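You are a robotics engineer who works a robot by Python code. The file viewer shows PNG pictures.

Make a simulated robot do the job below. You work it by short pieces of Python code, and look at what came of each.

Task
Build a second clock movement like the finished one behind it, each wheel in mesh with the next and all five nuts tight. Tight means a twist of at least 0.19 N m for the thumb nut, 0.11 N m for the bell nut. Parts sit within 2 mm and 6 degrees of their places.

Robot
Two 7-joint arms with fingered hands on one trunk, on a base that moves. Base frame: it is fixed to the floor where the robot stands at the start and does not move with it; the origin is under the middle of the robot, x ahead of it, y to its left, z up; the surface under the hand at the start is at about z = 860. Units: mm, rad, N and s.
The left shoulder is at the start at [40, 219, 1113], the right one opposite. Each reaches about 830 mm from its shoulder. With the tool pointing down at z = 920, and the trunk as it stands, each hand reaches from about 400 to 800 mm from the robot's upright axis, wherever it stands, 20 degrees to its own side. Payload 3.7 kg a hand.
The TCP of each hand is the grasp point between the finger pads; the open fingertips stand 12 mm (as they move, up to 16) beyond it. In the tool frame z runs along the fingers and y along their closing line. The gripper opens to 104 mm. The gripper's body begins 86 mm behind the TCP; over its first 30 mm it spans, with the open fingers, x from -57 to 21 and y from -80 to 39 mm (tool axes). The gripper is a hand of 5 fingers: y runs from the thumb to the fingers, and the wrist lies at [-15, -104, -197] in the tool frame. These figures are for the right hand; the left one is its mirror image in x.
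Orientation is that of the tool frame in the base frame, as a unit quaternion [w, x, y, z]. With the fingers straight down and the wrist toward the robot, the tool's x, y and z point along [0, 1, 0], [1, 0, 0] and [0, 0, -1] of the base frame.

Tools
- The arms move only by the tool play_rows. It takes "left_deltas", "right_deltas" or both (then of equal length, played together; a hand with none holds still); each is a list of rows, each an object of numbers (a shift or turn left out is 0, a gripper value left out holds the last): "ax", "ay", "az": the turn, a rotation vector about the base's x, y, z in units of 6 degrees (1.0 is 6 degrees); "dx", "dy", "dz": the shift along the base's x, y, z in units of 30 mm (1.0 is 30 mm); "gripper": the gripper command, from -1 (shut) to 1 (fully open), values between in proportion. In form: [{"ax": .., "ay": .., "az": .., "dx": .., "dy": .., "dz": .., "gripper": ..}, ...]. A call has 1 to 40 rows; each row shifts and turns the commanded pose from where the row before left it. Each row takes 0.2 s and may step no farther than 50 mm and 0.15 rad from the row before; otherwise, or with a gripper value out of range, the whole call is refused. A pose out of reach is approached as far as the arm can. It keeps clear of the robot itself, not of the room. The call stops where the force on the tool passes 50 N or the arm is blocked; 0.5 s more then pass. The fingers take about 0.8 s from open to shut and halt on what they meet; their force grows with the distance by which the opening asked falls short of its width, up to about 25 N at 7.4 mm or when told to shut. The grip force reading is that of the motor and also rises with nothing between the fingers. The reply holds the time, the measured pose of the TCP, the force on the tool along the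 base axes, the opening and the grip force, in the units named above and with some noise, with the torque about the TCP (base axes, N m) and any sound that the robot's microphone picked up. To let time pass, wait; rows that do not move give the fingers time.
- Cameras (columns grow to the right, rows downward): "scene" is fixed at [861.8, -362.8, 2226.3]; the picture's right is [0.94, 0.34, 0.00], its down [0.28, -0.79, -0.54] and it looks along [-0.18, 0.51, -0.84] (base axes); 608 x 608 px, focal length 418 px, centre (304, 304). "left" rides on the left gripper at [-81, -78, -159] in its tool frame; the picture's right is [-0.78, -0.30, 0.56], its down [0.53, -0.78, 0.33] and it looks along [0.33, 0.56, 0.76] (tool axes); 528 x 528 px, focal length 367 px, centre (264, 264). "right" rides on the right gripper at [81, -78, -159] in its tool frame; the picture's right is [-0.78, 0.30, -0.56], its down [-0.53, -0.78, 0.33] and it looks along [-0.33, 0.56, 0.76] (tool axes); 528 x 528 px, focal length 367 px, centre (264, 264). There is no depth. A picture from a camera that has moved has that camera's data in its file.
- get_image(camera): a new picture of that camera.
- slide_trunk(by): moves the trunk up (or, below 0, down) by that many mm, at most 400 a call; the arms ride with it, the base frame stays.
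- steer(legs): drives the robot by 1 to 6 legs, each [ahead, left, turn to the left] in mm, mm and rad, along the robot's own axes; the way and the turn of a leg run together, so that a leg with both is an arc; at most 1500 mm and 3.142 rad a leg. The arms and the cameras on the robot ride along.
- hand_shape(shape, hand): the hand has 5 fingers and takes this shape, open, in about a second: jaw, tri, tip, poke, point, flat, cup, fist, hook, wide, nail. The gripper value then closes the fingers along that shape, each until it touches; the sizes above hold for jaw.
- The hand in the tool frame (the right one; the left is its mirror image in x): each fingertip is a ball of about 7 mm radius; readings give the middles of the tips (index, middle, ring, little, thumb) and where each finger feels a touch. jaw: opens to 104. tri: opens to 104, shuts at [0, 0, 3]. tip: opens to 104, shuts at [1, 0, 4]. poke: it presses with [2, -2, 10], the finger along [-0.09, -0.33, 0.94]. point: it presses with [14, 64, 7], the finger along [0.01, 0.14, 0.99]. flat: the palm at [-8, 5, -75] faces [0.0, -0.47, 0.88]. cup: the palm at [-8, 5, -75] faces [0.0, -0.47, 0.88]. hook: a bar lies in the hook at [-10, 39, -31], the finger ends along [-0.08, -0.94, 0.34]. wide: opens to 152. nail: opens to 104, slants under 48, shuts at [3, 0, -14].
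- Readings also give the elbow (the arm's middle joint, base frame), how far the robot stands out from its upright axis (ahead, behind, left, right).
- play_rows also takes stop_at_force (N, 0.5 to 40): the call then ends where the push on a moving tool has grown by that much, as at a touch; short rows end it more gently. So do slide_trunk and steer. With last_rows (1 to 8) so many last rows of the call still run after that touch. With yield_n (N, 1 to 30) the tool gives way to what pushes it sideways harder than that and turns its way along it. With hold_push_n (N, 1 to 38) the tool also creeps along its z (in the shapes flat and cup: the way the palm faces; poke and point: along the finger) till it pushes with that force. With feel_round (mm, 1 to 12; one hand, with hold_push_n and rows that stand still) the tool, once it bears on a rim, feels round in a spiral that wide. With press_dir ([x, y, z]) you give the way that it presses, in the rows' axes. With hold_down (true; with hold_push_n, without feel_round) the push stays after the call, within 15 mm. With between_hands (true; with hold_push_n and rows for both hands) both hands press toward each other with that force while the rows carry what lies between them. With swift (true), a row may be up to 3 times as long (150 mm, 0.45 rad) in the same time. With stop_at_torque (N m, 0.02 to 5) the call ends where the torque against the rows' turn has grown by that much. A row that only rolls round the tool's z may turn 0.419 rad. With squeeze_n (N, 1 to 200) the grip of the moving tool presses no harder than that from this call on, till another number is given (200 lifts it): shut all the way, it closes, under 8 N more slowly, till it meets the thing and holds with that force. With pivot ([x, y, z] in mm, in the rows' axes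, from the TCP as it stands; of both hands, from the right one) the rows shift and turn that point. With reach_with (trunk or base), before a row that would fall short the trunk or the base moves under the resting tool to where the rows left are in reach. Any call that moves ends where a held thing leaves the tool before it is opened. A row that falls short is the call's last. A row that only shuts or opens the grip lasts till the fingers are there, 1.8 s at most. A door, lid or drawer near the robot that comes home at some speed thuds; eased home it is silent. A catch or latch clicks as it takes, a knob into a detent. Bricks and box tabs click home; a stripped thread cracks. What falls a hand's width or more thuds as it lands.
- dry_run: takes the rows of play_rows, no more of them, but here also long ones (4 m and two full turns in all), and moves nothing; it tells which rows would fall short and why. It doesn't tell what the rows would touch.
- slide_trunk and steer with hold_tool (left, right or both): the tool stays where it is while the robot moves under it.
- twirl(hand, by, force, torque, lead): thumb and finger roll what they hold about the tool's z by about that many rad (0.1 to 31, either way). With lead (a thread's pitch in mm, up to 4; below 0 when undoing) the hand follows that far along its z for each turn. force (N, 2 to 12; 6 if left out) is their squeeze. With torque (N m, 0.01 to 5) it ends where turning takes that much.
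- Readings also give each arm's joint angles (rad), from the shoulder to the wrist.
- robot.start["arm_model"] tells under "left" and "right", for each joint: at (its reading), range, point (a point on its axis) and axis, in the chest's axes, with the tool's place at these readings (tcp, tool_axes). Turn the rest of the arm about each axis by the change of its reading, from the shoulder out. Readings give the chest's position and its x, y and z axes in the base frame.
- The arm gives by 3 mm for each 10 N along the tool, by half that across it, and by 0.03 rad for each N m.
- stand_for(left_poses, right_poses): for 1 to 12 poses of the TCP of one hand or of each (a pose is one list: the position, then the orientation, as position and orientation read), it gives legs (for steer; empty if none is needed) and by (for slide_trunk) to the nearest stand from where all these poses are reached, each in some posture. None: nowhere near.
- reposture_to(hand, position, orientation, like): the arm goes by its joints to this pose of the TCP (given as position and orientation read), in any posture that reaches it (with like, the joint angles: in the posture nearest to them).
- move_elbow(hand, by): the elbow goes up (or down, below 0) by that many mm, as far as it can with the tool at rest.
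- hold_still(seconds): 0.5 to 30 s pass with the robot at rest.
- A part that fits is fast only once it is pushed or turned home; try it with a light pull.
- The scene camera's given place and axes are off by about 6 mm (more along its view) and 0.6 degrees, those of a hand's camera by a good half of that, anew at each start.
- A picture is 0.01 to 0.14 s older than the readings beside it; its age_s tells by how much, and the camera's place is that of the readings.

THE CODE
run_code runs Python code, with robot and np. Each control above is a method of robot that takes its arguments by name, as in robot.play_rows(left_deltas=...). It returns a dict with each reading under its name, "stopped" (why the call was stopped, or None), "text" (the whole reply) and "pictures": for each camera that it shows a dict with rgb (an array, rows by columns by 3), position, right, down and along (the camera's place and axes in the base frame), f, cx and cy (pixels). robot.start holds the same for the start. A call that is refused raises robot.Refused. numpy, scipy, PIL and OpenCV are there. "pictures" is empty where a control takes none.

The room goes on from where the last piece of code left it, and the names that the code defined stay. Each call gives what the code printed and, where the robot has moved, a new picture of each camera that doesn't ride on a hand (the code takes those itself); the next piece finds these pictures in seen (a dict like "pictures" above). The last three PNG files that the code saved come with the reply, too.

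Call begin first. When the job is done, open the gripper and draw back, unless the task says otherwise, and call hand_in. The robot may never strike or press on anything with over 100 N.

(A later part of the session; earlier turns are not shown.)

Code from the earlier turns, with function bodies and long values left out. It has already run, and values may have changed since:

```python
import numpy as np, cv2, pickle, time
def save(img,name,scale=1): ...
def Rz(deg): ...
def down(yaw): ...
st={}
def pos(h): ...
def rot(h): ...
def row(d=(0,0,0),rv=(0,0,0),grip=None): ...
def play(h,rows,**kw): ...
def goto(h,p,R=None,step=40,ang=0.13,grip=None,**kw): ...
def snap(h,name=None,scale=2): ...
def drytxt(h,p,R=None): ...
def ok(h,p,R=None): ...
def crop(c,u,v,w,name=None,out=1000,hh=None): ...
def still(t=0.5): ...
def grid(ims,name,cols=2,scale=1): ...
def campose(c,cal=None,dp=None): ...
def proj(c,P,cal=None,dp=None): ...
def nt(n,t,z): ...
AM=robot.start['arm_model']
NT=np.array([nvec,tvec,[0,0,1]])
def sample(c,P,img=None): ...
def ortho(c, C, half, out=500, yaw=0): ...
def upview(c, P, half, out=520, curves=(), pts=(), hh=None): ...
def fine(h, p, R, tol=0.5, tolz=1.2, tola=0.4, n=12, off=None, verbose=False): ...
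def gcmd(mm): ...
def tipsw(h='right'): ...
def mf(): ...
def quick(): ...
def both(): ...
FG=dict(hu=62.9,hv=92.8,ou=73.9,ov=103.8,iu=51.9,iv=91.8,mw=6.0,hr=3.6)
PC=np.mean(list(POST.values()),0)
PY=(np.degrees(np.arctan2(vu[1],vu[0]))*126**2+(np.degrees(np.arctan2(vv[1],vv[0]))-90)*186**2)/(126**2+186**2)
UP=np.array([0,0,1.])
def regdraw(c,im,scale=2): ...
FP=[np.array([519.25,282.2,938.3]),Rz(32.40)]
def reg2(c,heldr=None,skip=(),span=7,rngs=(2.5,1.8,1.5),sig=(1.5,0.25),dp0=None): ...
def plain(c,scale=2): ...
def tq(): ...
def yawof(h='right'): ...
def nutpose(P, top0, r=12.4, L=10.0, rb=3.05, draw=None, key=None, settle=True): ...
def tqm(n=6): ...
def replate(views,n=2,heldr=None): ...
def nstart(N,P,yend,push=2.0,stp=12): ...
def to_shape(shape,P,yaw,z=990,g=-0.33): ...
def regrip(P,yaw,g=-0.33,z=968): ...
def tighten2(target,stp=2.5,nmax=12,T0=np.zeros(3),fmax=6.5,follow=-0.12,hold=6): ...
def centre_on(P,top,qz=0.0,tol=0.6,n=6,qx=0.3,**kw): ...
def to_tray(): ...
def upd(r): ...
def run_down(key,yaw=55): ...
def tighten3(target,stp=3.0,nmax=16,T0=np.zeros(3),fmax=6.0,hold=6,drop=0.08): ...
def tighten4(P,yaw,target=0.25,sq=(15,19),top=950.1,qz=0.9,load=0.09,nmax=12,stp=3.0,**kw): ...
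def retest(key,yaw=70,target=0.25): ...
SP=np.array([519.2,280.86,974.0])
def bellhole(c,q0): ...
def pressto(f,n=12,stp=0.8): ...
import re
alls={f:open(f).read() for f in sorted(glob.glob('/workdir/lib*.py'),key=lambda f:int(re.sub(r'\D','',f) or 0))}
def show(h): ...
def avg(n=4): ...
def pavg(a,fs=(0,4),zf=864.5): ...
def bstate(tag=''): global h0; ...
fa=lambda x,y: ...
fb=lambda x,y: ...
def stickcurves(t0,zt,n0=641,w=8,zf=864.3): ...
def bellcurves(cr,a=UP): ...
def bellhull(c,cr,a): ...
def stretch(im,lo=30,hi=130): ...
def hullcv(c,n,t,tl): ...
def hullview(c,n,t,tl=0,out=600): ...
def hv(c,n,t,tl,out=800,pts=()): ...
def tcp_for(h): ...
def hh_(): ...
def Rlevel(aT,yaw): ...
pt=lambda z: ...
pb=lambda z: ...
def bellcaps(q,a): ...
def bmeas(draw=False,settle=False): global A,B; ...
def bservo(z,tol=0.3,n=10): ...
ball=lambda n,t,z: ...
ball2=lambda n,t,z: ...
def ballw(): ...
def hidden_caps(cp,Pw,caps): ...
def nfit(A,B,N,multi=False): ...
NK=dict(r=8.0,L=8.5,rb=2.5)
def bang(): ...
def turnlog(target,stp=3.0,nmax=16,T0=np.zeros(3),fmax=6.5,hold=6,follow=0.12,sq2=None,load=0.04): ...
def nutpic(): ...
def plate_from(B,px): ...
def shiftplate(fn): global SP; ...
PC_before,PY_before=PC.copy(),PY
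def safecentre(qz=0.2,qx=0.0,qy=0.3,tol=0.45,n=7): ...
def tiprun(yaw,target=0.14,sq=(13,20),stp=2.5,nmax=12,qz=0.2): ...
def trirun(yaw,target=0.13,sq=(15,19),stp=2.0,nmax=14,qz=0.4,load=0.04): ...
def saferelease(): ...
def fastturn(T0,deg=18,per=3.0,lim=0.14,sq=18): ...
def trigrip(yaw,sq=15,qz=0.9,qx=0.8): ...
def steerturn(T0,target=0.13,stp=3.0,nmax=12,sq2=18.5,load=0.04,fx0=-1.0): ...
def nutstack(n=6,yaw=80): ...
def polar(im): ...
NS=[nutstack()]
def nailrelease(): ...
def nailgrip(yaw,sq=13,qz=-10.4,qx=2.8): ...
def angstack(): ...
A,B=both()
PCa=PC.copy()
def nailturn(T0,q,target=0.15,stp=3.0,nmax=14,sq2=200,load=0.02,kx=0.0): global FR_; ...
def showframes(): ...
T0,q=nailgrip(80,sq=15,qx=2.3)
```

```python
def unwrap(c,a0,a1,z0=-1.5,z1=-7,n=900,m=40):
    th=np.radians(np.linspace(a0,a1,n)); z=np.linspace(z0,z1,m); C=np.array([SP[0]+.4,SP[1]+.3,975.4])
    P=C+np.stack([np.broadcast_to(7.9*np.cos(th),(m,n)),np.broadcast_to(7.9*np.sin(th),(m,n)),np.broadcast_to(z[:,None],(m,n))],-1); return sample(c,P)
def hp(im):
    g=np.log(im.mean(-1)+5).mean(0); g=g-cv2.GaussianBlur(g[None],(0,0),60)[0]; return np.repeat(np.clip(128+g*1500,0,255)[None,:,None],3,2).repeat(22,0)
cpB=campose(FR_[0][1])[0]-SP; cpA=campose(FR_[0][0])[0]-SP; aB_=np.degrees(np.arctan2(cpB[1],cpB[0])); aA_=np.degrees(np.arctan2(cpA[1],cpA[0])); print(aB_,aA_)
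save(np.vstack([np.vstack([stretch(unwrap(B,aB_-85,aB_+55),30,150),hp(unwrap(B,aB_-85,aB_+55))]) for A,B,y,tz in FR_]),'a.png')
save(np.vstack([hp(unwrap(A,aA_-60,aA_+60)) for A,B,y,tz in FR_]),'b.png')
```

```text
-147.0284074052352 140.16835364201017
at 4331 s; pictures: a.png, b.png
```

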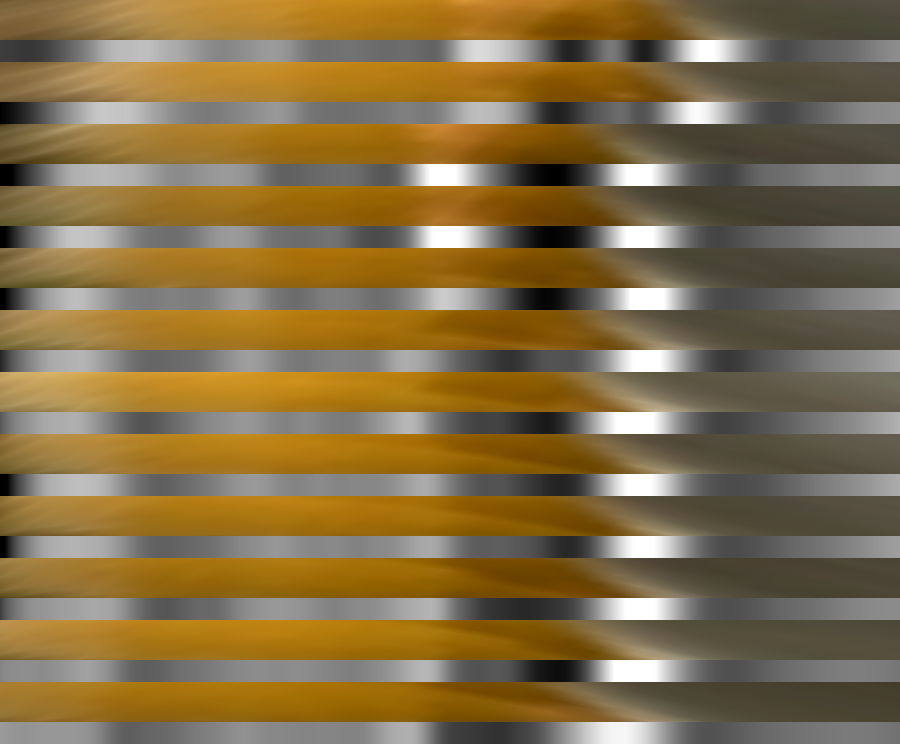

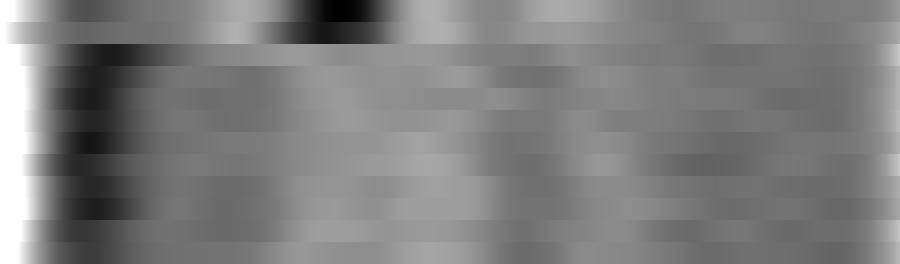

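```python
def pressturn(T0,q,press=15,target=0.152,stp=2.5,nmax=14,kx=0.0):
    global FR_
    play('right',[row(),row()],squeeze_n=200)
    for i in range(10):
        Ft=rot('right').T@mf()
        if -Ft[2]>press-1.5 or np.linalg.norm(Ft[:2])>6: break
        play('right',[row(UP*np.clip(0.25*(-Ft[2]-press),-1.0,0)),row(),row(),row()]); print('press',rot('right').T@mf(),st['right_finger_force'],[st['right_fingertips'][j] for j in (0,4)],[st['right_touch'][j] for j in (0,4)])
    best=0; FR_=[]; Ft=rot('right').T@mf()
    for i in range(nmax):
        R=rot('right'); w=np.array([0,0,np.radians(-stp)]); cor=R[:,1]*np.clip(0.12*Ft[1],-.4,.4)+R[:,0]*np.clip(kx*Ft[0],-.6,.6)+UP*np.clip(0.15*(-Ft[2]-press),-.5,.5)-np.cross(w,R@q)
        rr=play('right',[row(cor,w)]+[row()]*1)
        T_,F=tqm(5); tz=(T_-T0*.5-np.cross(rot('right')@q,F)/1000)[2]; ft=np.array(st['right_fingertips']); Ft=rot('right').T@F; A,B=quick(); FR_.append((A,B,yawof(),tz))
        print('yaw %.1f Tz %.3f'%(yawof(),tz),'Ftool',Ft,'gf',st['right_finger_force'],ft[[0,4]].tolist(),[st['right_touch'][j] for j in (0,4)])
        if rr['stopped'] or np.linalg.norm(Ft[:2])>8 or ft[0,1]-ft[4,1]<21 or tz<best-0.09: print('slip or side force'); return False
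        best=max(best,tz)
        if tz>target:
            T_,F=tqm(14); th=(T_-T0*.5-np.cross(rot('right')@q,F)/1000)[2]; print('  held Tz %.3f'%th,rot('right').T@F,st['right_touch'])
            if th>target-0.005: return True
    return False
def unpress():
    for i in range(6):
        F=mf() if i else tqm(2)[1]
        if F[2]<4.5: break
        play('right',[row(UP*np.clip(0.25*(F[2]-3),0,2)),row(),row(),row()])
def showflats():
    for A,B,y,tz in FR_:
        qt=B['rR'].T@(np.array([SP[0],SP[1],975.4])-B['rp']); hr=(qt+[0,0,3],qt+[0,0,6],10.5); reg2(B,hr); reg2(A,hr,span=5)
    save(np.vstack([np.hstack([stretch(unwrap(B,aB_-85,aB_+55,m=22),30,150),hp(unwrap(B,aB_-85,aB_+55))]) for A,B,y,tz in FR_]),'a.png')
T0,q=nailgrip(80,sq=15,qx=2.8)
print(pressturn(T0,q,kx=0.05)); unpress(); nailrelease(); showflats()
```

```text
nut top [  0.46   0.04 975.53] score 1.25 in tool [ 2.24 -2.15  9.19] dp [0.2 1.  0.8]
nut top [  0.33   0.13 975.61] score 1.26 in tool [  3.59   1.   -10.91] dp [0.2 1.5 0. ]
nut top [  0.15  -0.05 975.77] score 1.26 in tool [  3.4   -0.38 -10.71] dp [-0.4  1.4 -0. ]
nut top [  0.14  -0.04 975.72] score 1.27 in tool [  2.77  -0.72 -11.14] dp [-0.3  1.9  1.4]
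nut top [  0.19   0.02 975.69] score 1.26 in tool [  2.21  -0.42 -10.52] dp [0.2 0.4 0.2]
nut top [  0.3    0.12 975.6 ] score 1.25 in tool [ 3.1   0.64 -9.94] dp [2.  1.2 0.5]
nut top [  0.35   0.08 975.62] score 1.28 in tool [  3.23  -0.24 -10.25] dp [ 0.7 -0.1  0. ]
[0.01 0.   0.01] [-0.14  0.12 -0.05]
[[3.0, 12.1, -12.5], [-8.2, -1.9, -58.4], [-25.3, -5.9, -65.4], [-36.7, -7.2, -70.3], [2.8, -13.8, -15.7]] [[2.4, 6.8, -8.0], None, None, None, [2.2, -9.3, -9.0]] [-0.2   0.16 -1.15]
press [-1.   -0.39 -5.11] 25.4 [[2.8, 11.7, -13.3], [2.3, -14.4, -14.7]] [[2.3, 7.0, -6.9], [2.4, -8.7, -8.3]]
press [-1.08 -1.08 -5.17] 24.6 [[2.8, 11.7, -13.3], [2.3, -14.4, -14.7]] [[2.0, 6.7, -6.7], [1.6, -8.8, -8.8]]
press [-1.38 -1.03 -6.51] 24.8 [[2.8, 11.7, -13.3], [2.3, -14.4, -14.7]] [[2.1, 7.1, -6.6], [2.1, -9.1, -9.2]]
press [-1.75 -1.62 -7.98] 24.9 [[2.8, 11.7, -13.3], [2.3, -14.4, -14.7]] [[1.8, 7.2, -7.6], [1.3, -8.0, -9.1]]
press [-1.62 -2.16 -9.96] 25.3 [[2.8, 11.7, -13.3], [2.3, -14.4, -14.7]] [[2.6, 7.9, -6.7], [2.7, -9.4, -8.7]]
press [ -0.75  -5.55 -11.66] 24.9 [[2.8, 11.7, -13.3], [2.3, -14.4, -14.7]] [[1.3, 6.9, -6.2], [1.8, -9.9, -9.4]]
press [ -1.78  -5.69 -13.86] 25.1 [[2.8, 11.7, -13.3], [2.3, -14.4, -14.7]] [[3.1, 6.9, -7.3], [2.1, -9.0, -9.1]]
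yaw 77.7 Tz -0.015 Ftool [ -1.77  -2.16 -13.15] gf 25.2 [[2.8, 11.7, -13.3], [2.3, -14.4, -14.7]] [[1.8, 6.6, -7.1], [2.1, -9.6, -9.2]]
yaw 75.2 Tz 0.004 Ftool [ -1.47  -3.56 -13.15] gf 24.5 [[2.8, 11.7, -13.3], [1.0, -14.4, -15.7]] [[1.7, 6.7, -6.8], [1.3, -9.5, -9.1]]
yaw 72.9 Tz 0.055 Ftool [ -1.06  -0.13 -14.34] gf 25.2 [[2.8, 11.7, -13.3], [1.0, -14.4, -15.7]] [[1.9, 6.1, -6.8], [0.8, -8.7, -9.1]]
yaw 70.5 Tz 0.091 Ftool [ -0.92  -0.94 -13.99] gf 24.9 [[4.3, 11.7, -12.1], [1.0, -14.4, -15.7]] [[3.2, 6.5, -8.2], [2.4, -9.2, -10.2]]
yaw 68.3 Tz 0.144 Ftool [ -1.37   0.21 -13.26] gf 24.9 [[4.3, 11.7, -12.1], [1.0, -14.4, -15.7]] [[3.2, 6.6, -8.5], [2.5, -8.4, -10.5]]
yaw 65.3 Tz 0.125 Ftool [ -5.23  -1.74 -13.2 ] gf 24.8 [[4.4, 10.4, -14.5], [2.7, -14.4, -16.2]] [[4.6, 6.4, -8.5], [5.4, -8.8, -10.0]]
yaw 62.8 Tz 0.106 Ftool [ -4.11   2.36 -14.88] gf 25.7 [[4.4, 10.4, -14.5], [2.7, -14.4, -16.2]] [[5.6, 7.1, -8.2], [5.2, -8.9, -10.0]]
yaw 60.3 Tz 0.146 Ftool [ -4.2   -0.17 -14.71] gf 25.4 [[4.4, 10.4, -14.5], [2.7, -14.4, -16.2]] [[5.6, 6.2, -7.7], [5.1, -8.7, -9.7]]
yaw 57.8 Tz 0.159 Ftool [ -3.33   0.68 -15.02] gf 25.7 [[4.4, 10.4, -14.5], [2.7, -14.4, -16.2]] [[5.1, 5.4, -8.6], [5.0, -8.4, -9.9]]
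  held Tz 0.158 [ -3.53   0.77 -15.13] [[5.7, 5.8, -9.4], None, None, None, [4.8, -8.9, -10.3]]
True
at 4385 s; pictures: scene, a.png
```

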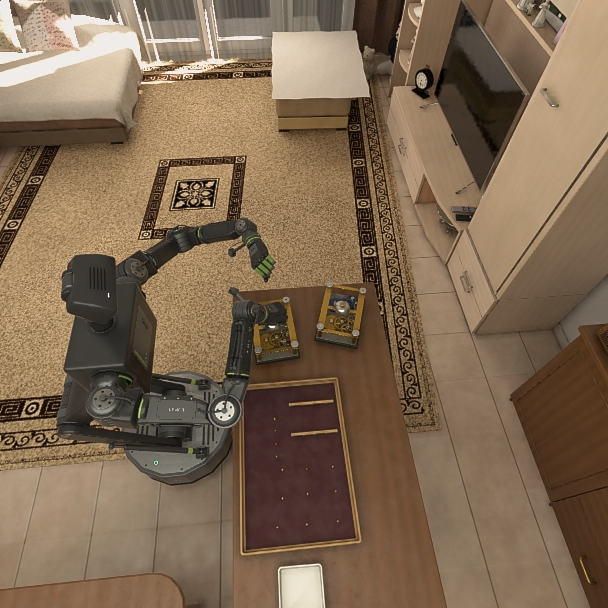

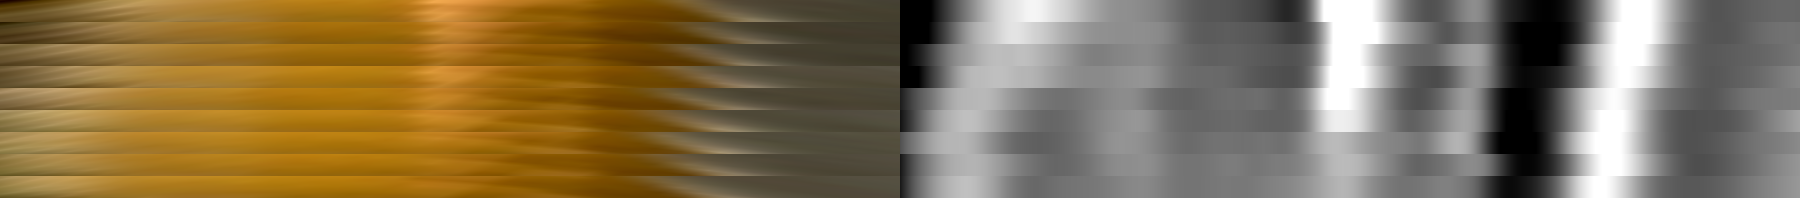

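```python
play('right',[row([0,0,4])]*8,stop_at_force=4); goto('right',[SP[0]-10,SP[1]-10,1030],down(70),step=10,ang=0.1); upd(robot.hand_shape(shape='tip',hand='right')); play('right',[row(grip=gcmd(52))],squeeze_n=200)
A,B=both(); shiftplate(lambda:replate([A,B])); print(nutpose(SP,975.4,**NK)[0]-SP)
FP0=np.array([519.25,282.2]); FY0=32.40
def plate_err():
    fy=np.degrees(np.arctan2(FP[1][1,0],FP[1][0,0])); d=Rz(-FY0)[:2,:2]@(FP[0][:2]-FP0); print('plate off (u,v)',d,'yaw %.2f'%(fy-FY0)); return d,fy-FY0
plate_err(); print(FG)
print([l for f,s in alls.items() for l in s.split('\n') if re.search(r'\bPC\s*=|\bPY\s*=',l)][:5])
sc0=robot.start['pictures']['scene']; sc1=snap('scene'); grid([crop(c,300,335,75,out=750) for c in (sc0,sc1)],'a.png')
```

```text
plate moved [-0.59 -0.89 -0.24] cams [[-0.1, -0.1, -0.1, -0.0, 0.0, -0.0], [0.1, 0.1, -0.0, 0.0, -0.0, -0.0]]
plate moved [ 0.  0. -0.] cams [[-0.1, -0.1, -0.1, -0.0, 0.0, -0.0], [0.1, 0.1, -0.0, 0.0, -0.0, -0.0]]
PC [523.72 307.6  952.  ] PY 29.938250162034624 SP [523.23 307.47 974.  ]
nut top [  0.14   0.13 975.67] score 1.30 in tool [-7.55 10.31 52.74] dp [ 0.1  0.2 -0.1]
[0.14 0.13 1.67]
plate off (u,v) [16.72 18.96] yaw -2.44
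{'hu': 62.9, 'hv': 92.8, 'ou': 73.85033503301203, 'ov': 104.90673232632889, 'iu': 51.72708597867202, 'iv': 92.5115244984087, 'mw': 6.296770250774065, 'hr': 3.194673820329168}
['    PC=f(PC); PY+=yaw; RP=Rz(PY)']
at 4393 s; pictures: scene, a.png
```

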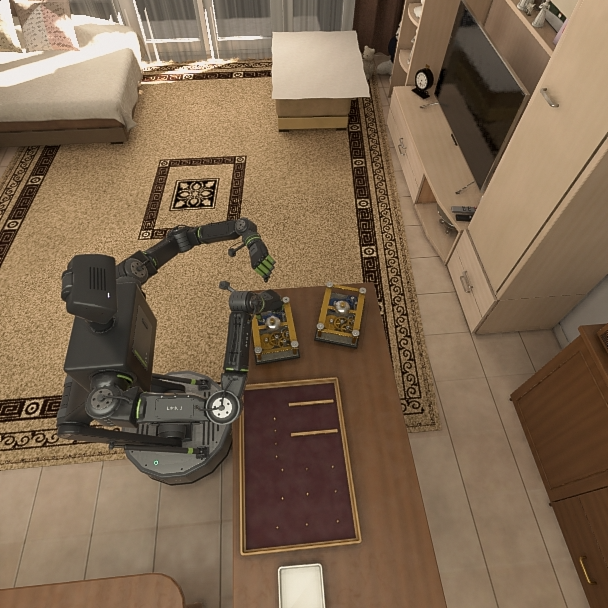

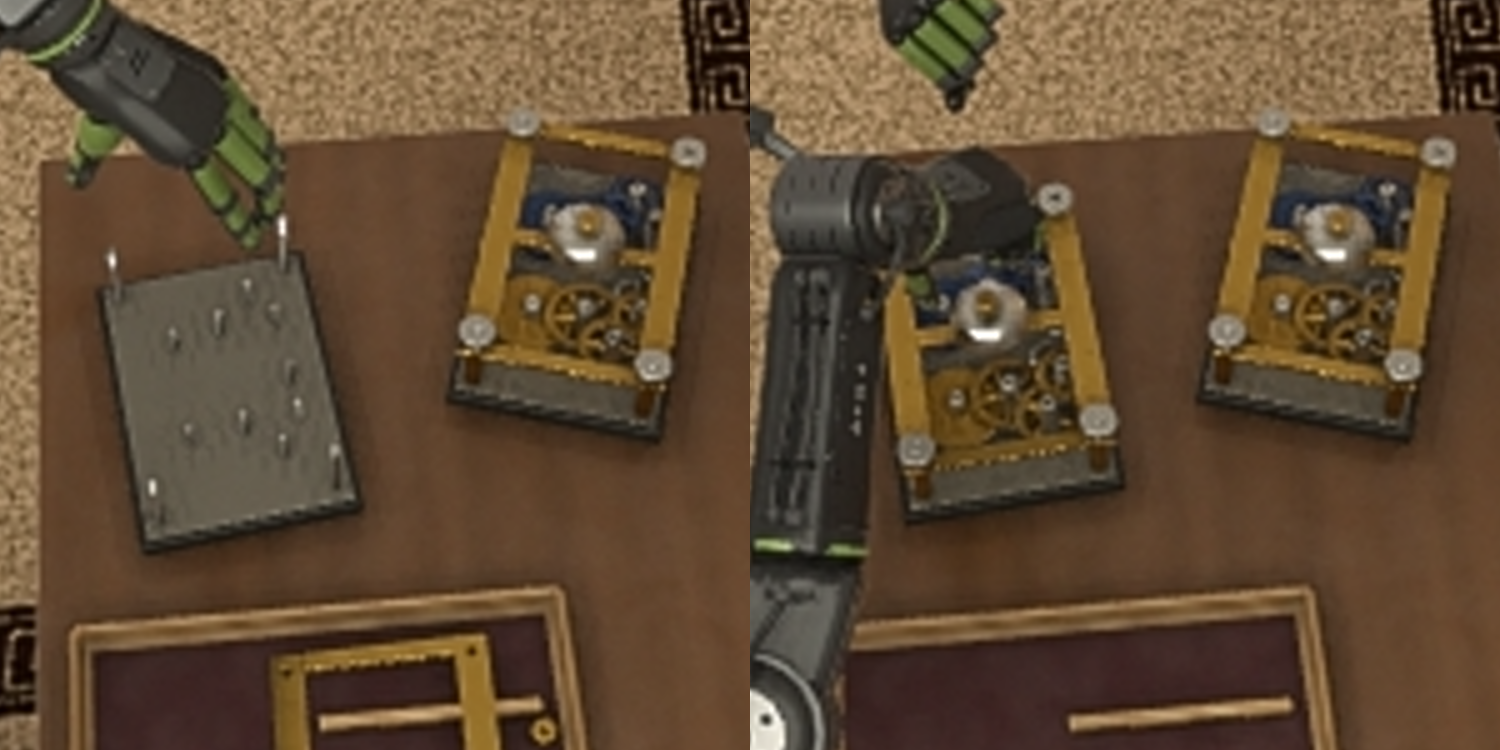

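```python
goto('left',pos('left')+[0,0,50],step=20); tgt=nt(420,380,1100); print(drytxt('left',tgt)[:100]); goto('left',tgt,step=25); print(NT@pos('left'))
Ru=Rz(FY0); uu,vv=Ru[:,0],Ru[:,1]; Rv=down(FY0)
P1=FP[0]+FP[1]@[0,FG['ov']+7.5+7,0]; P1[2]=936.5; print(P1,drytxt('right',P1,Rv)[:100],drytxt('right',P1-vv*30,Rv)[:100])
goto('right',P1*[1,1,0]+[0,0,1025],Rv,step=20,ang=0.1); goto('right',P1*[1,1,0]+[0,0,965],Rv,step=10,stop_at_force=3); A,B=both(); print(reg2(B,None))
tw_=tipsw(); print([(FP[1].T@(p-FP[0])).round(1) for p in tw_])
im=plain(B); regdraw(B,im)
for p in tw_: cv2.drawMarker(im,tuple(int(x) for x in proj(B,[p[0],p[1],936.3])*2),(255,0,0),cv2.MARKER_CROSS,14,2)
save(im,'a.png')
```

```text
every row is in reach
[ 420.21  380.35 1099.  ]
[463.58 410.62 936.5 ] every row is in reach every row is in reach
goto off [-0.68  2.48 -2.  ] 0.3138906774083312
goto off [ 2.52 -2.02  0.9 ] 0.3138906774083312
[ 0.52  0.97  0.17  0.07  0.07 -0.02]
[array([ 33.9, 118.5,  24. ]), array([-32., 115.,  25.])]
at 4403 s; pictures: scene, a.png
```

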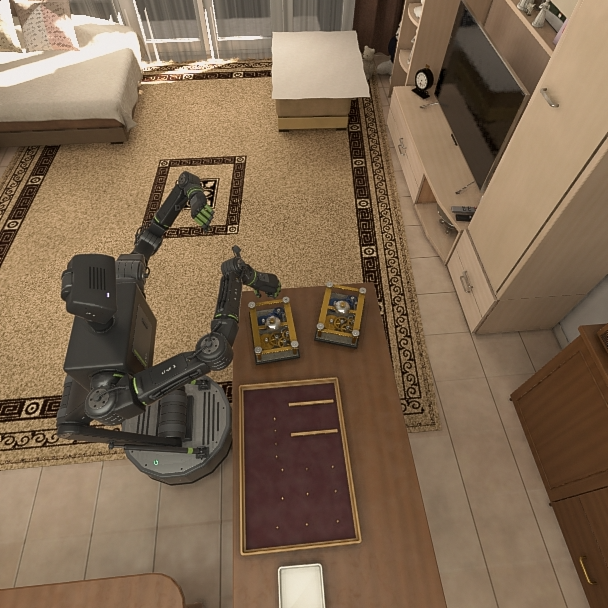

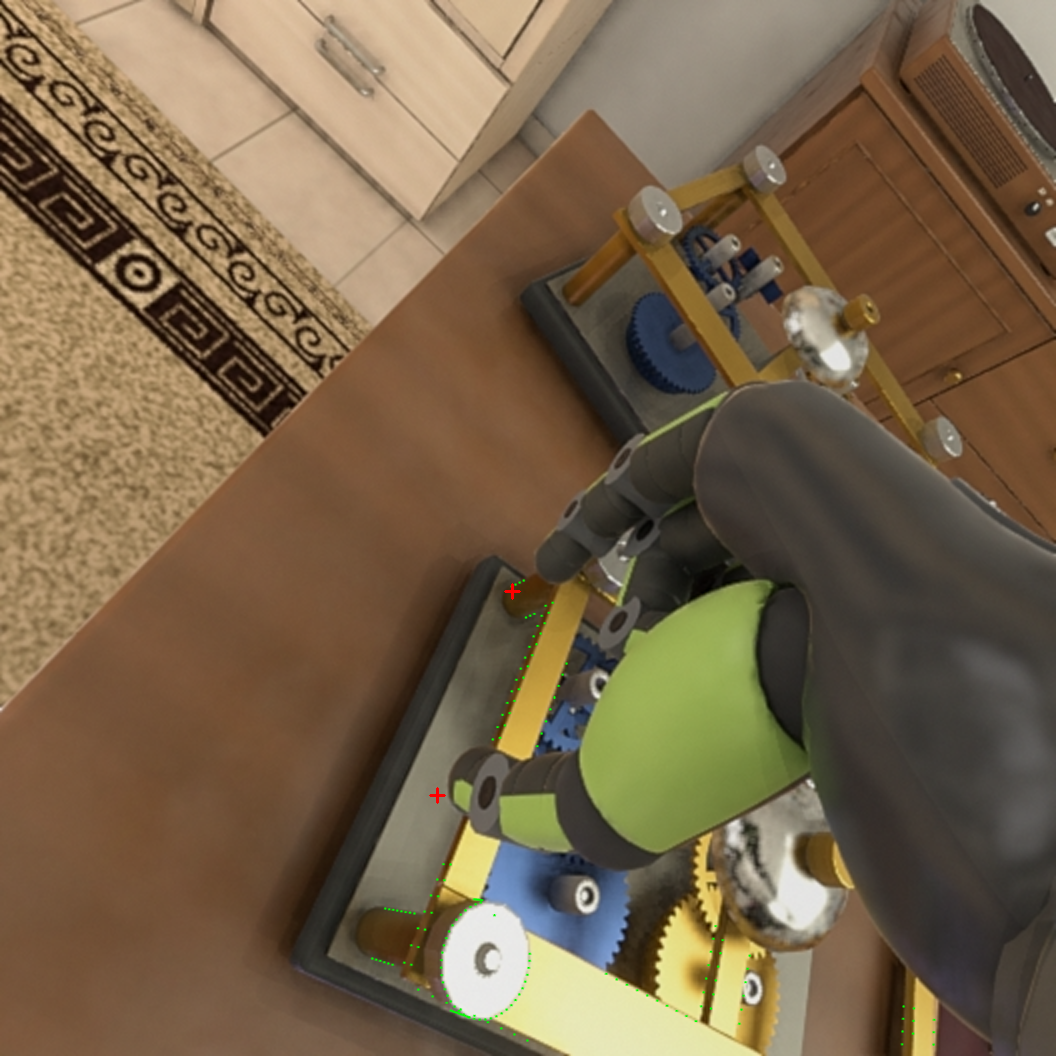

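```python
play('right',[row(grip=gcmd(38))],squeeze_n=200); P1=P1+vv*2
fine('right',P1*[1,1,0]+[0,0,960],Rv,tol=0.8,n=4); r=goto('right',P1,Rv,step=4,stop_at_force=3); still(); Fz=mf(); print(r['stopped'],Fz)
def trackplate():
    global A,B
    A,B=quick(); rel=Rz(-PY)@(SP-PC)
    import io,contextlib
    with contextlib.redirect_stdout(io.StringIO()): shiftplate(lambda:replate([B],n=2))
    return plate_err()
d,ye=trackplate()
for i in range(16):
    stp=min(3.0,max(0.7,d[1]*0.7)); F=Ru.T@(mf()-Fz); w=np.radians(np.clip(-0.4*ye,-0.7,0.7)) if F[1]>5 else 0
    r=play('right',[row(-vv*stp/3,[0,0,w/3])]*3+[row()]*3); F=Ru.T@(mf()-Fz); print('F',F,'yaw %.1f'%yawof(),end=' '); d,ye=trackplate()
    if r['stopped'] or np.linalg.norm(F)>20 or d[1]<0.7: break
save(regdraw(B,plain(B)),'a.png')
```

```text
None [ 0.19 -0.18 -0.09]
plate off (u,v) [16.57 19.11] yaw -2.53
F [ 0.1   0.12 -0.11] yaw 32.4 plate off (u,v) [15.13 18.47] yaw -2.57
F [-0.44  0.16  0.27] yaw 32.4 plate off (u,v) [15.72 18.59] yaw -2.47
F [-0.02  0.23 -0.12] yaw 32.3 plate off (u,v) [16.42 19.27] yaw -2.58
F [-0.26  1.35  1.05] yaw 32.3 plate off (u,v) [16.86 16.75] yaw -2.42
F [-0.36  3.15  2.43] yaw 32.3 plate off (u,v) [16.8  19.58] yaw -2.60
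F [-0.09  6.33  0.96] yaw 32.5 plate off (u,v) [17.8 18.9] yaw -1.98
F [0.38 9.13 2.23] yaw 32.8 plate off (u,v) [16.67 20.41] yaw -2.21
F [ 0.07 12.22  1.94] yaw 33.7 plate off (u,v) [17.36 19.14] yaw -2.06
F [ 0.23 13.51  0.34] yaw 34.7 plate off (u,v) [17.09 17.66] yaw -1.94
F [-0.39 14.69  1.39] yaw 35.3 plate off (u,v) [16.92 15.65] yaw -2.06
F [-0.45 15.2   1.78] yaw 35.7 plate off (u,v) [15.69 13.34] yaw -2.11
F [-0.43 15.03  2.21] yaw 36.7 plate off (u,v) [15.8  11.42] yaw -2.57
F [-0.05 15.56  1.81] yaw 37.5 plate off (u,v) [15.74  7.67] yaw -2.49
F [-0.74 16.75  1.37] yaw 38.0 plate off (u,v) [16.51  5.45] yaw -2.24
F [-0.75 17.63  1.8 ] yaw 38.4 plate off (u,v) [15.43  6.52] yaw -2.56
F [-0.71 18.56  1.36] yaw 39.7 plate off (u,v) [16.72  2.22] yaw -2.74
at 4431 s; pictures: scene, a.png
```

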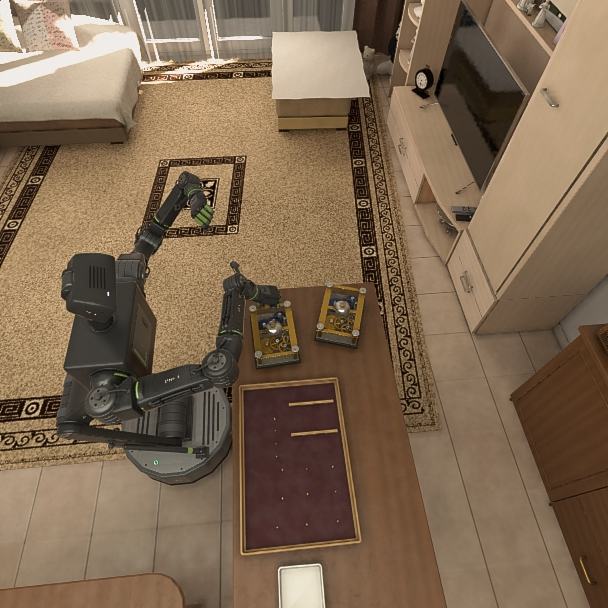

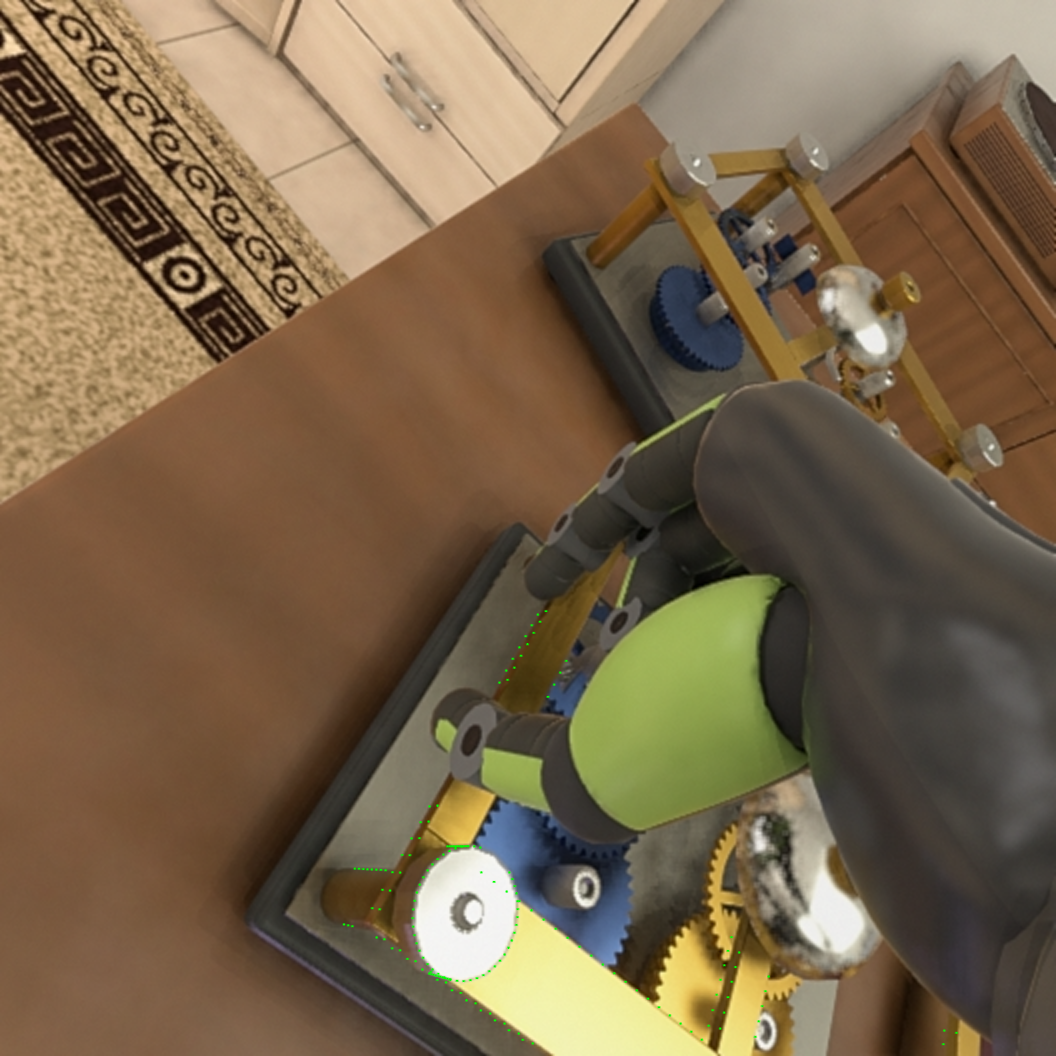

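```python
play('right',[row(vv*2.5)]*11); still(); print(mf()-Fz)
play('right',[row([0,0,5])]*8,stop_at_force=3); goto('right',pos('right')*[1,1,0]+[0,0,1035],step=15)
def measplate(n=3):
    Vs=[]
    for yaw,off in ((75,(0,-15)),(20,(-10,-25)),(110,(25,0)))[:n]:
        p=np.array([FP[0][0]+off[0],FP[0][1]+off[1],1040]); goto('right',p,down(yaw),step=20,ang=0.12); Vs.append(both()[1])
    shiftplate(lambda:replate(Vs)); plate_err(); return Vs
play('right',[row(grip=gcmd(70))]); Vs=measplate(); save(regdraw(Vs[0],plain(Vs[0])),'a.png')
```

```text
[-0.38  0.49  0.26]
goto off [-1.18  1.27 -2.6 ] 0.41853445263501937
plate moved [ 0.52 -0.68 -0.45] cams [[-0.0, 0.2, -0.1, 0.0, 0.0, 0.0], [-0.1, -0.3, 0.1, -0.0, 0.0, -0.0], [0.1, 0.0, 0.0, -0.0, -0.0, 0.0]]
plate moved [-0.01 -0.01 -0.  ] cams [[-0.0, 0.3, -0.1, 0.0, 0.0, 0.0], [-0.1, -0.3, 0.1, -0.0, 0.0, -0.0], [0.1, 0.0, 0.0, -0.0, -0.0, 0.0]]
PC [533.2  292.77 952.  ] PY 29.18680642724426 SP [532.71 292.65 974.  ]
plate off (u,v) [16.78  1.37] yaw -3.19
at 4446 s; pictures: scene, a.png
```

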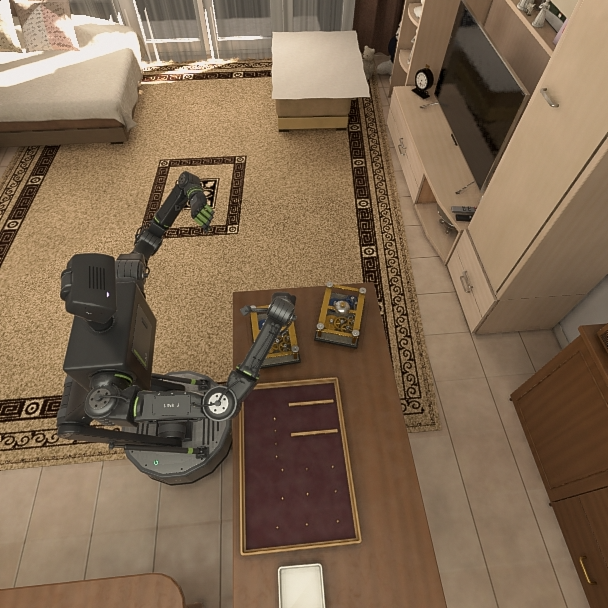

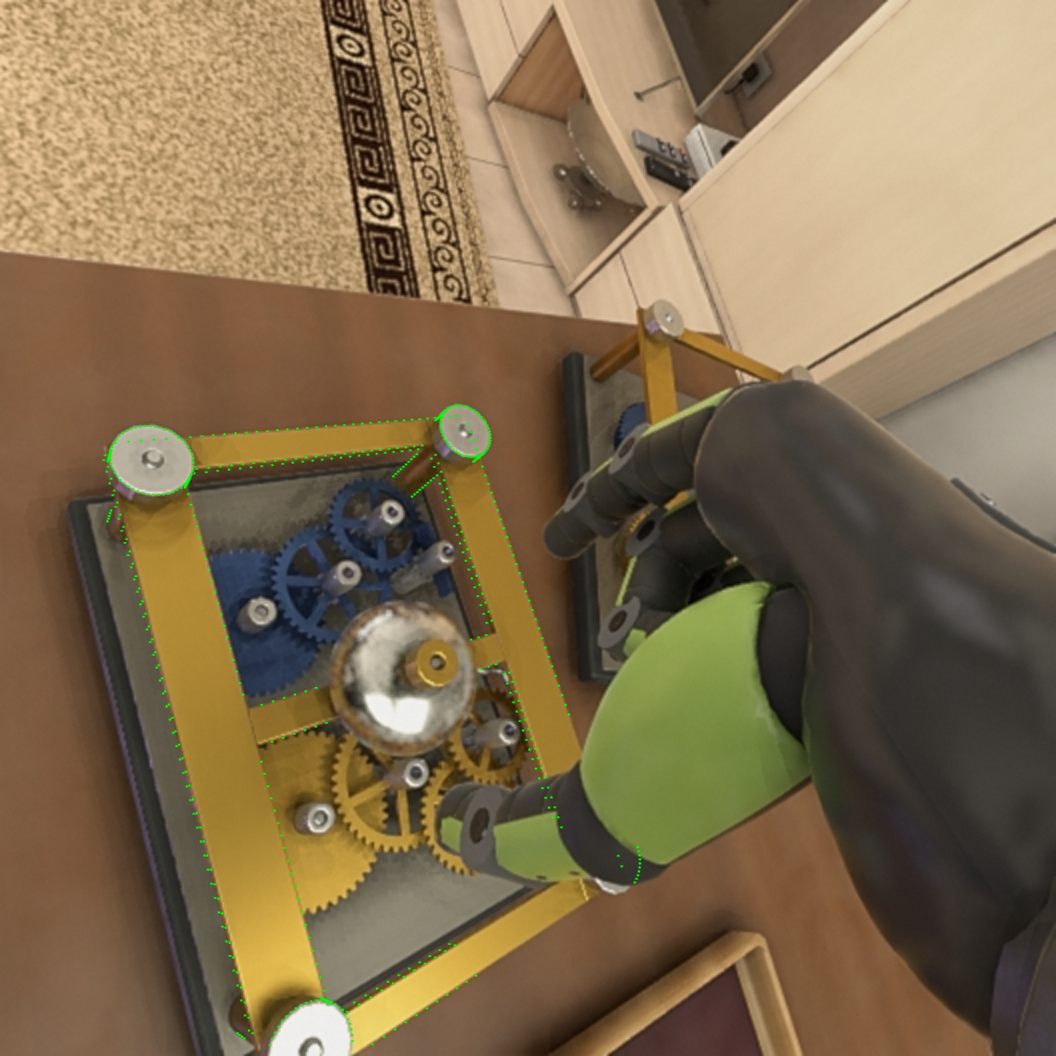

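```python
def pushU(v0,utarget,nmax=18,yaw=118):
    global Fz
    Rv=down(yaw); P1=FP[0]+FP[1]@[FG['ou']+7.5+7,v0,0]; P1[2]=936.5; assert ok('right',P1,Rv) and ok('right',P1-uu*40,Rv)
    play('right',[row(grip=gcmd(4))],squeeze_n=200); goto('right',P1*[1,1,0]+[0,0,1020],Rv,step=20,ang=0.1); goto('right',P1*[1,1,0]+[0,0,962],Rv,step=8,stop_at_force=3); fine('right',P1*[1,1,0]+[0,0,958],Rv,tol=0.8,n=4)
    r=goto('right',P1,Rv,step=4,stop_at_force=3); still(); Fz=mf(); print(r['stopped'],Fz)
    if r['stopped']: return
    d,ye=trackplate(); moved=0
    for i in range(nmax):
        F=Ru.T@(mf()-Fz); stp=4.0 if F[0]<9 else min(3.0,max(0.8,(d[0]-utarget)*0.7))
        r=play('right',[row(-uu*stp/3)]*3+[row()]*3); moved+=stp; F=Ru.T@(mf()-Fz); print('F',F,end=' '); d,ye=trackplate()
        if r['stopped'] or np.linalg.norm(F)>23 or d[0]<utarget+0.5: break
    save(regdraw(B,plain(B)),'a.png')
    for i in range(12):
        play('right',[row(uu*1.5)]*2+[row()]*2)
        if (Ru.T@(mf()-Fz))[0]<0.8: break
    play('right',[row(uu*2)]*2); play('right',[row([0,0,5])]*8,stop_at_force=3); goto('right',pos('right')*[1,1,0]+[0,0,1035],step=15); play('right',[row(grip=gcmd(70))])
pushU(38,7); Vs=measplate()
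```

```text
goto off [-1.66 -5.23  1.  ] 1.7433285932962388
goto off [-4.16 -2.83 -0.5 ] 0.47289870254439176
goto off [-3.06 -1.33 10.8 ] 0.1673203788586825
None [-0.09 -0.23  0.21]
plate off (u,v) [16.52  0.21] yaw -3.05
F [ 0.16  0.01 -0.2 ] plate off (u,v) [15.49  1.56] yaw -3.34
F [ 0.11 -0.19 -0.09] plate off (u,v) [16.06  1.35] yaw -3.25
F [ 4.68 -0.33  2.19] plate off (u,v) [15.65  1.31] yaw -3.08
F [12.73 -1.68  3.19] plate off (u,v) [15.94  1.27] yaw -3.02
F [14.15 -2.15  3.06] plate off (u,v) [13.42  1.03] yaw -2.57
F [1.08 0.77 4.56] plate off (u,v) [13.81  1.61] yaw -2.52
F [1.99 0.55 6.13] plate off (u,v) [14.2   1.35] yaw -2.17
F [1.84 0.43 5.53] plate off (u,v) [12.96 -0.11] yaw -2.35
F [1.39 0.9  5.73] plate off (u,v) [13.3   1.87] yaw -2.45
F [1.68 1.01 5.51] plate off (u,v) [13.97  1.83] yaw -2.16
F [0.57 0.11 3.99] plate off (u,v) [13.5   1.49] yaw -2.36
F [0.26 0.51 0.14] plate off (u,v) [13.9   1.81] yaw -2.16
F [ 0.45  0.08 -0.23] plate off (u,v) [13.82  2.67] yaw -2.16
F [ 0.04 -0.07 -0.2 ] plate off (u,v) [14.41  2.12] yaw -1.95
F [ 0.4   0.05 -0.36] plate off (u,v) [13.77  3.53] yaw -2.00
F [ 0.37  0.18 -0.31] plate off (u,v) [14.25  1.68] yaw -2.12
F [2.71 1.47 0.24] plate off (u,v) [14.58  0.77] yaw -2.03
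F [8.37 2.93 1.23] plate off (u,v) [13.69  2.5 ] yaw -2.14
goto off [ 0.93 -0.14 -2.9 ] 0.36311962989448465
plate moved [ 1.27 -1.09 -0.07] cams [[-0.0, 0.1, -0.0, 0.0, 0.0, 0.0], [-0.0, 0.0, 0.2, 0.0, -0.0, 0.0], [0.0, -0.2, -0.2, -0.1, -0.0, -0.0]]
plate moved [-0.   -0.01 -0.  ] cams [[0.0, 0.1, -0.0, 0.0, 0.0, 0.0], [-0.0, 0.0, 0.2, 0.0, -0.0, 0.0], [0.0, -0.2, -0.2, -0.1, -0.0, -0.0]]
PC [531.25 290.97 952.  ] PY 30.170757547576933 SP [530.76 290.84 974.  ]
plate off (u,v) [14.17  0.89] yaw -2.21
at 4502 s; pictures: scene, a.png
```

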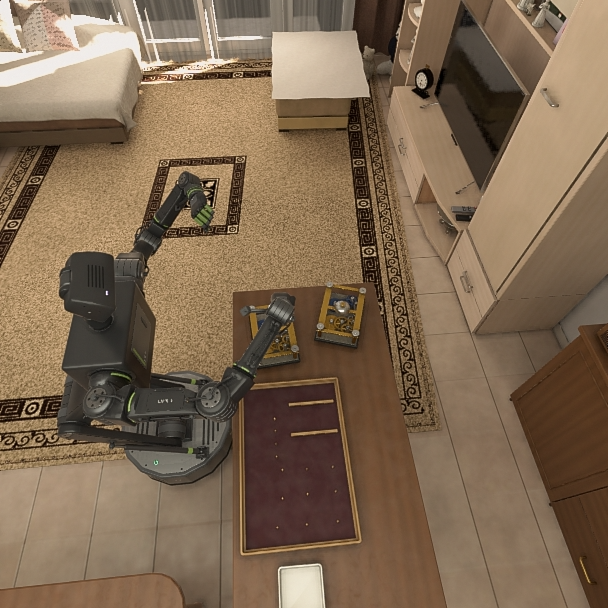

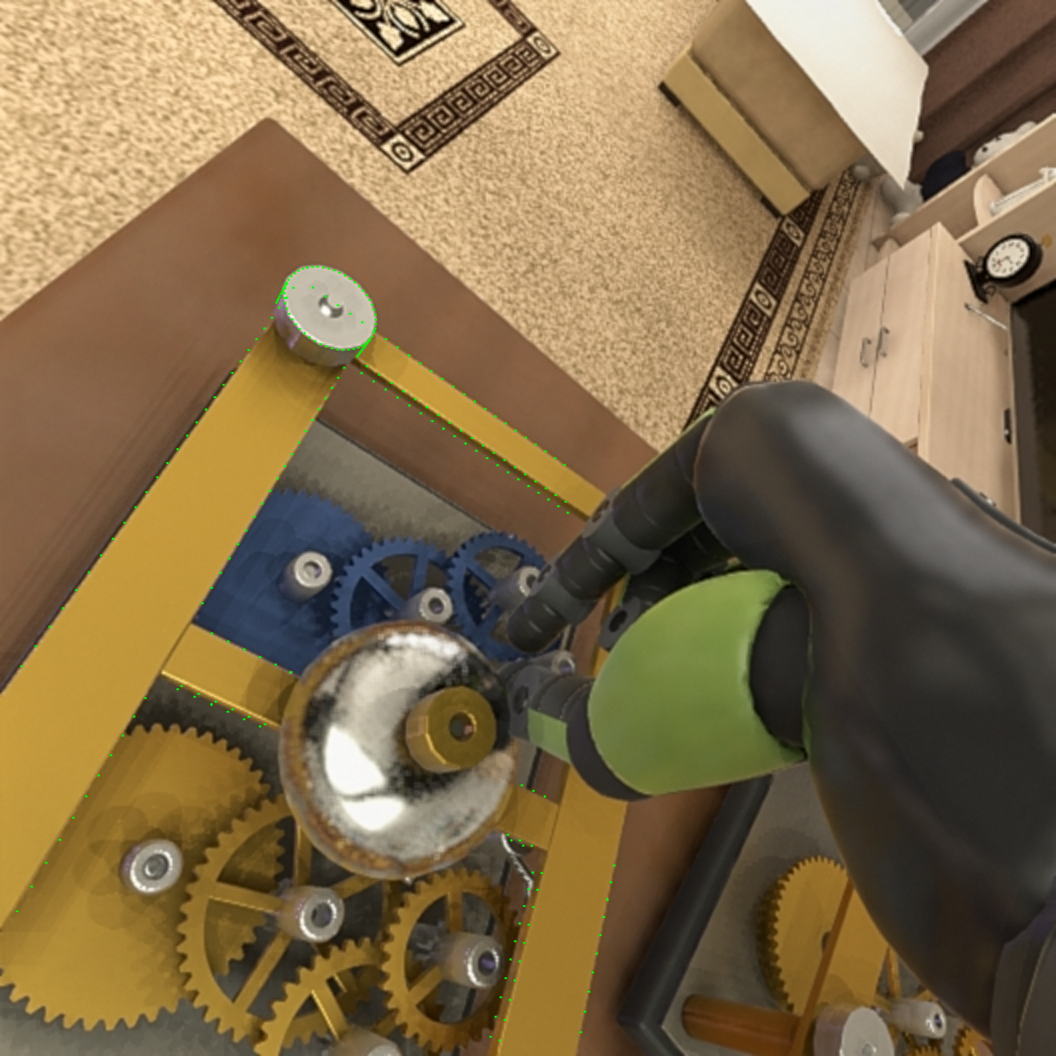

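```python
goto('right',[SP[0],SP[1],1030],down(80),step=15,ang=0.12); upd(robot.hand_shape(shape='tri',hand='right'))
goto('right',[SP[0],SP[1],1005],down(80),step=10)
NS.append(nutstack(5)); grid([stretch(polar(s),30,220)[40:160] for s in NS],'b.png',1); grid([stretch(s,30,220) for s in NS[-4:]],'a.png',4)
goto('right',[SP[0],SP[1],1030],down(80),step=10); print(st['right_joint angles'],AM['right']['range'])
```

```text
goto off [-2.56  0.66  1.7 ] 0.3646035670076643
[1.953, 0.274, -1.756, 1.527, 1.749, -0.908, 0.319] [[-1.15192, 2.96706], [-0.40143, 2.56563], [-2.56563, 2.56563], [0.03491, 2.51327], [-2.86234, 2.86234], [-2.00713, 2.00713], [-3.00197, 3.00197]]
at 4518 s; pictures: scene, b.png, a.png
```

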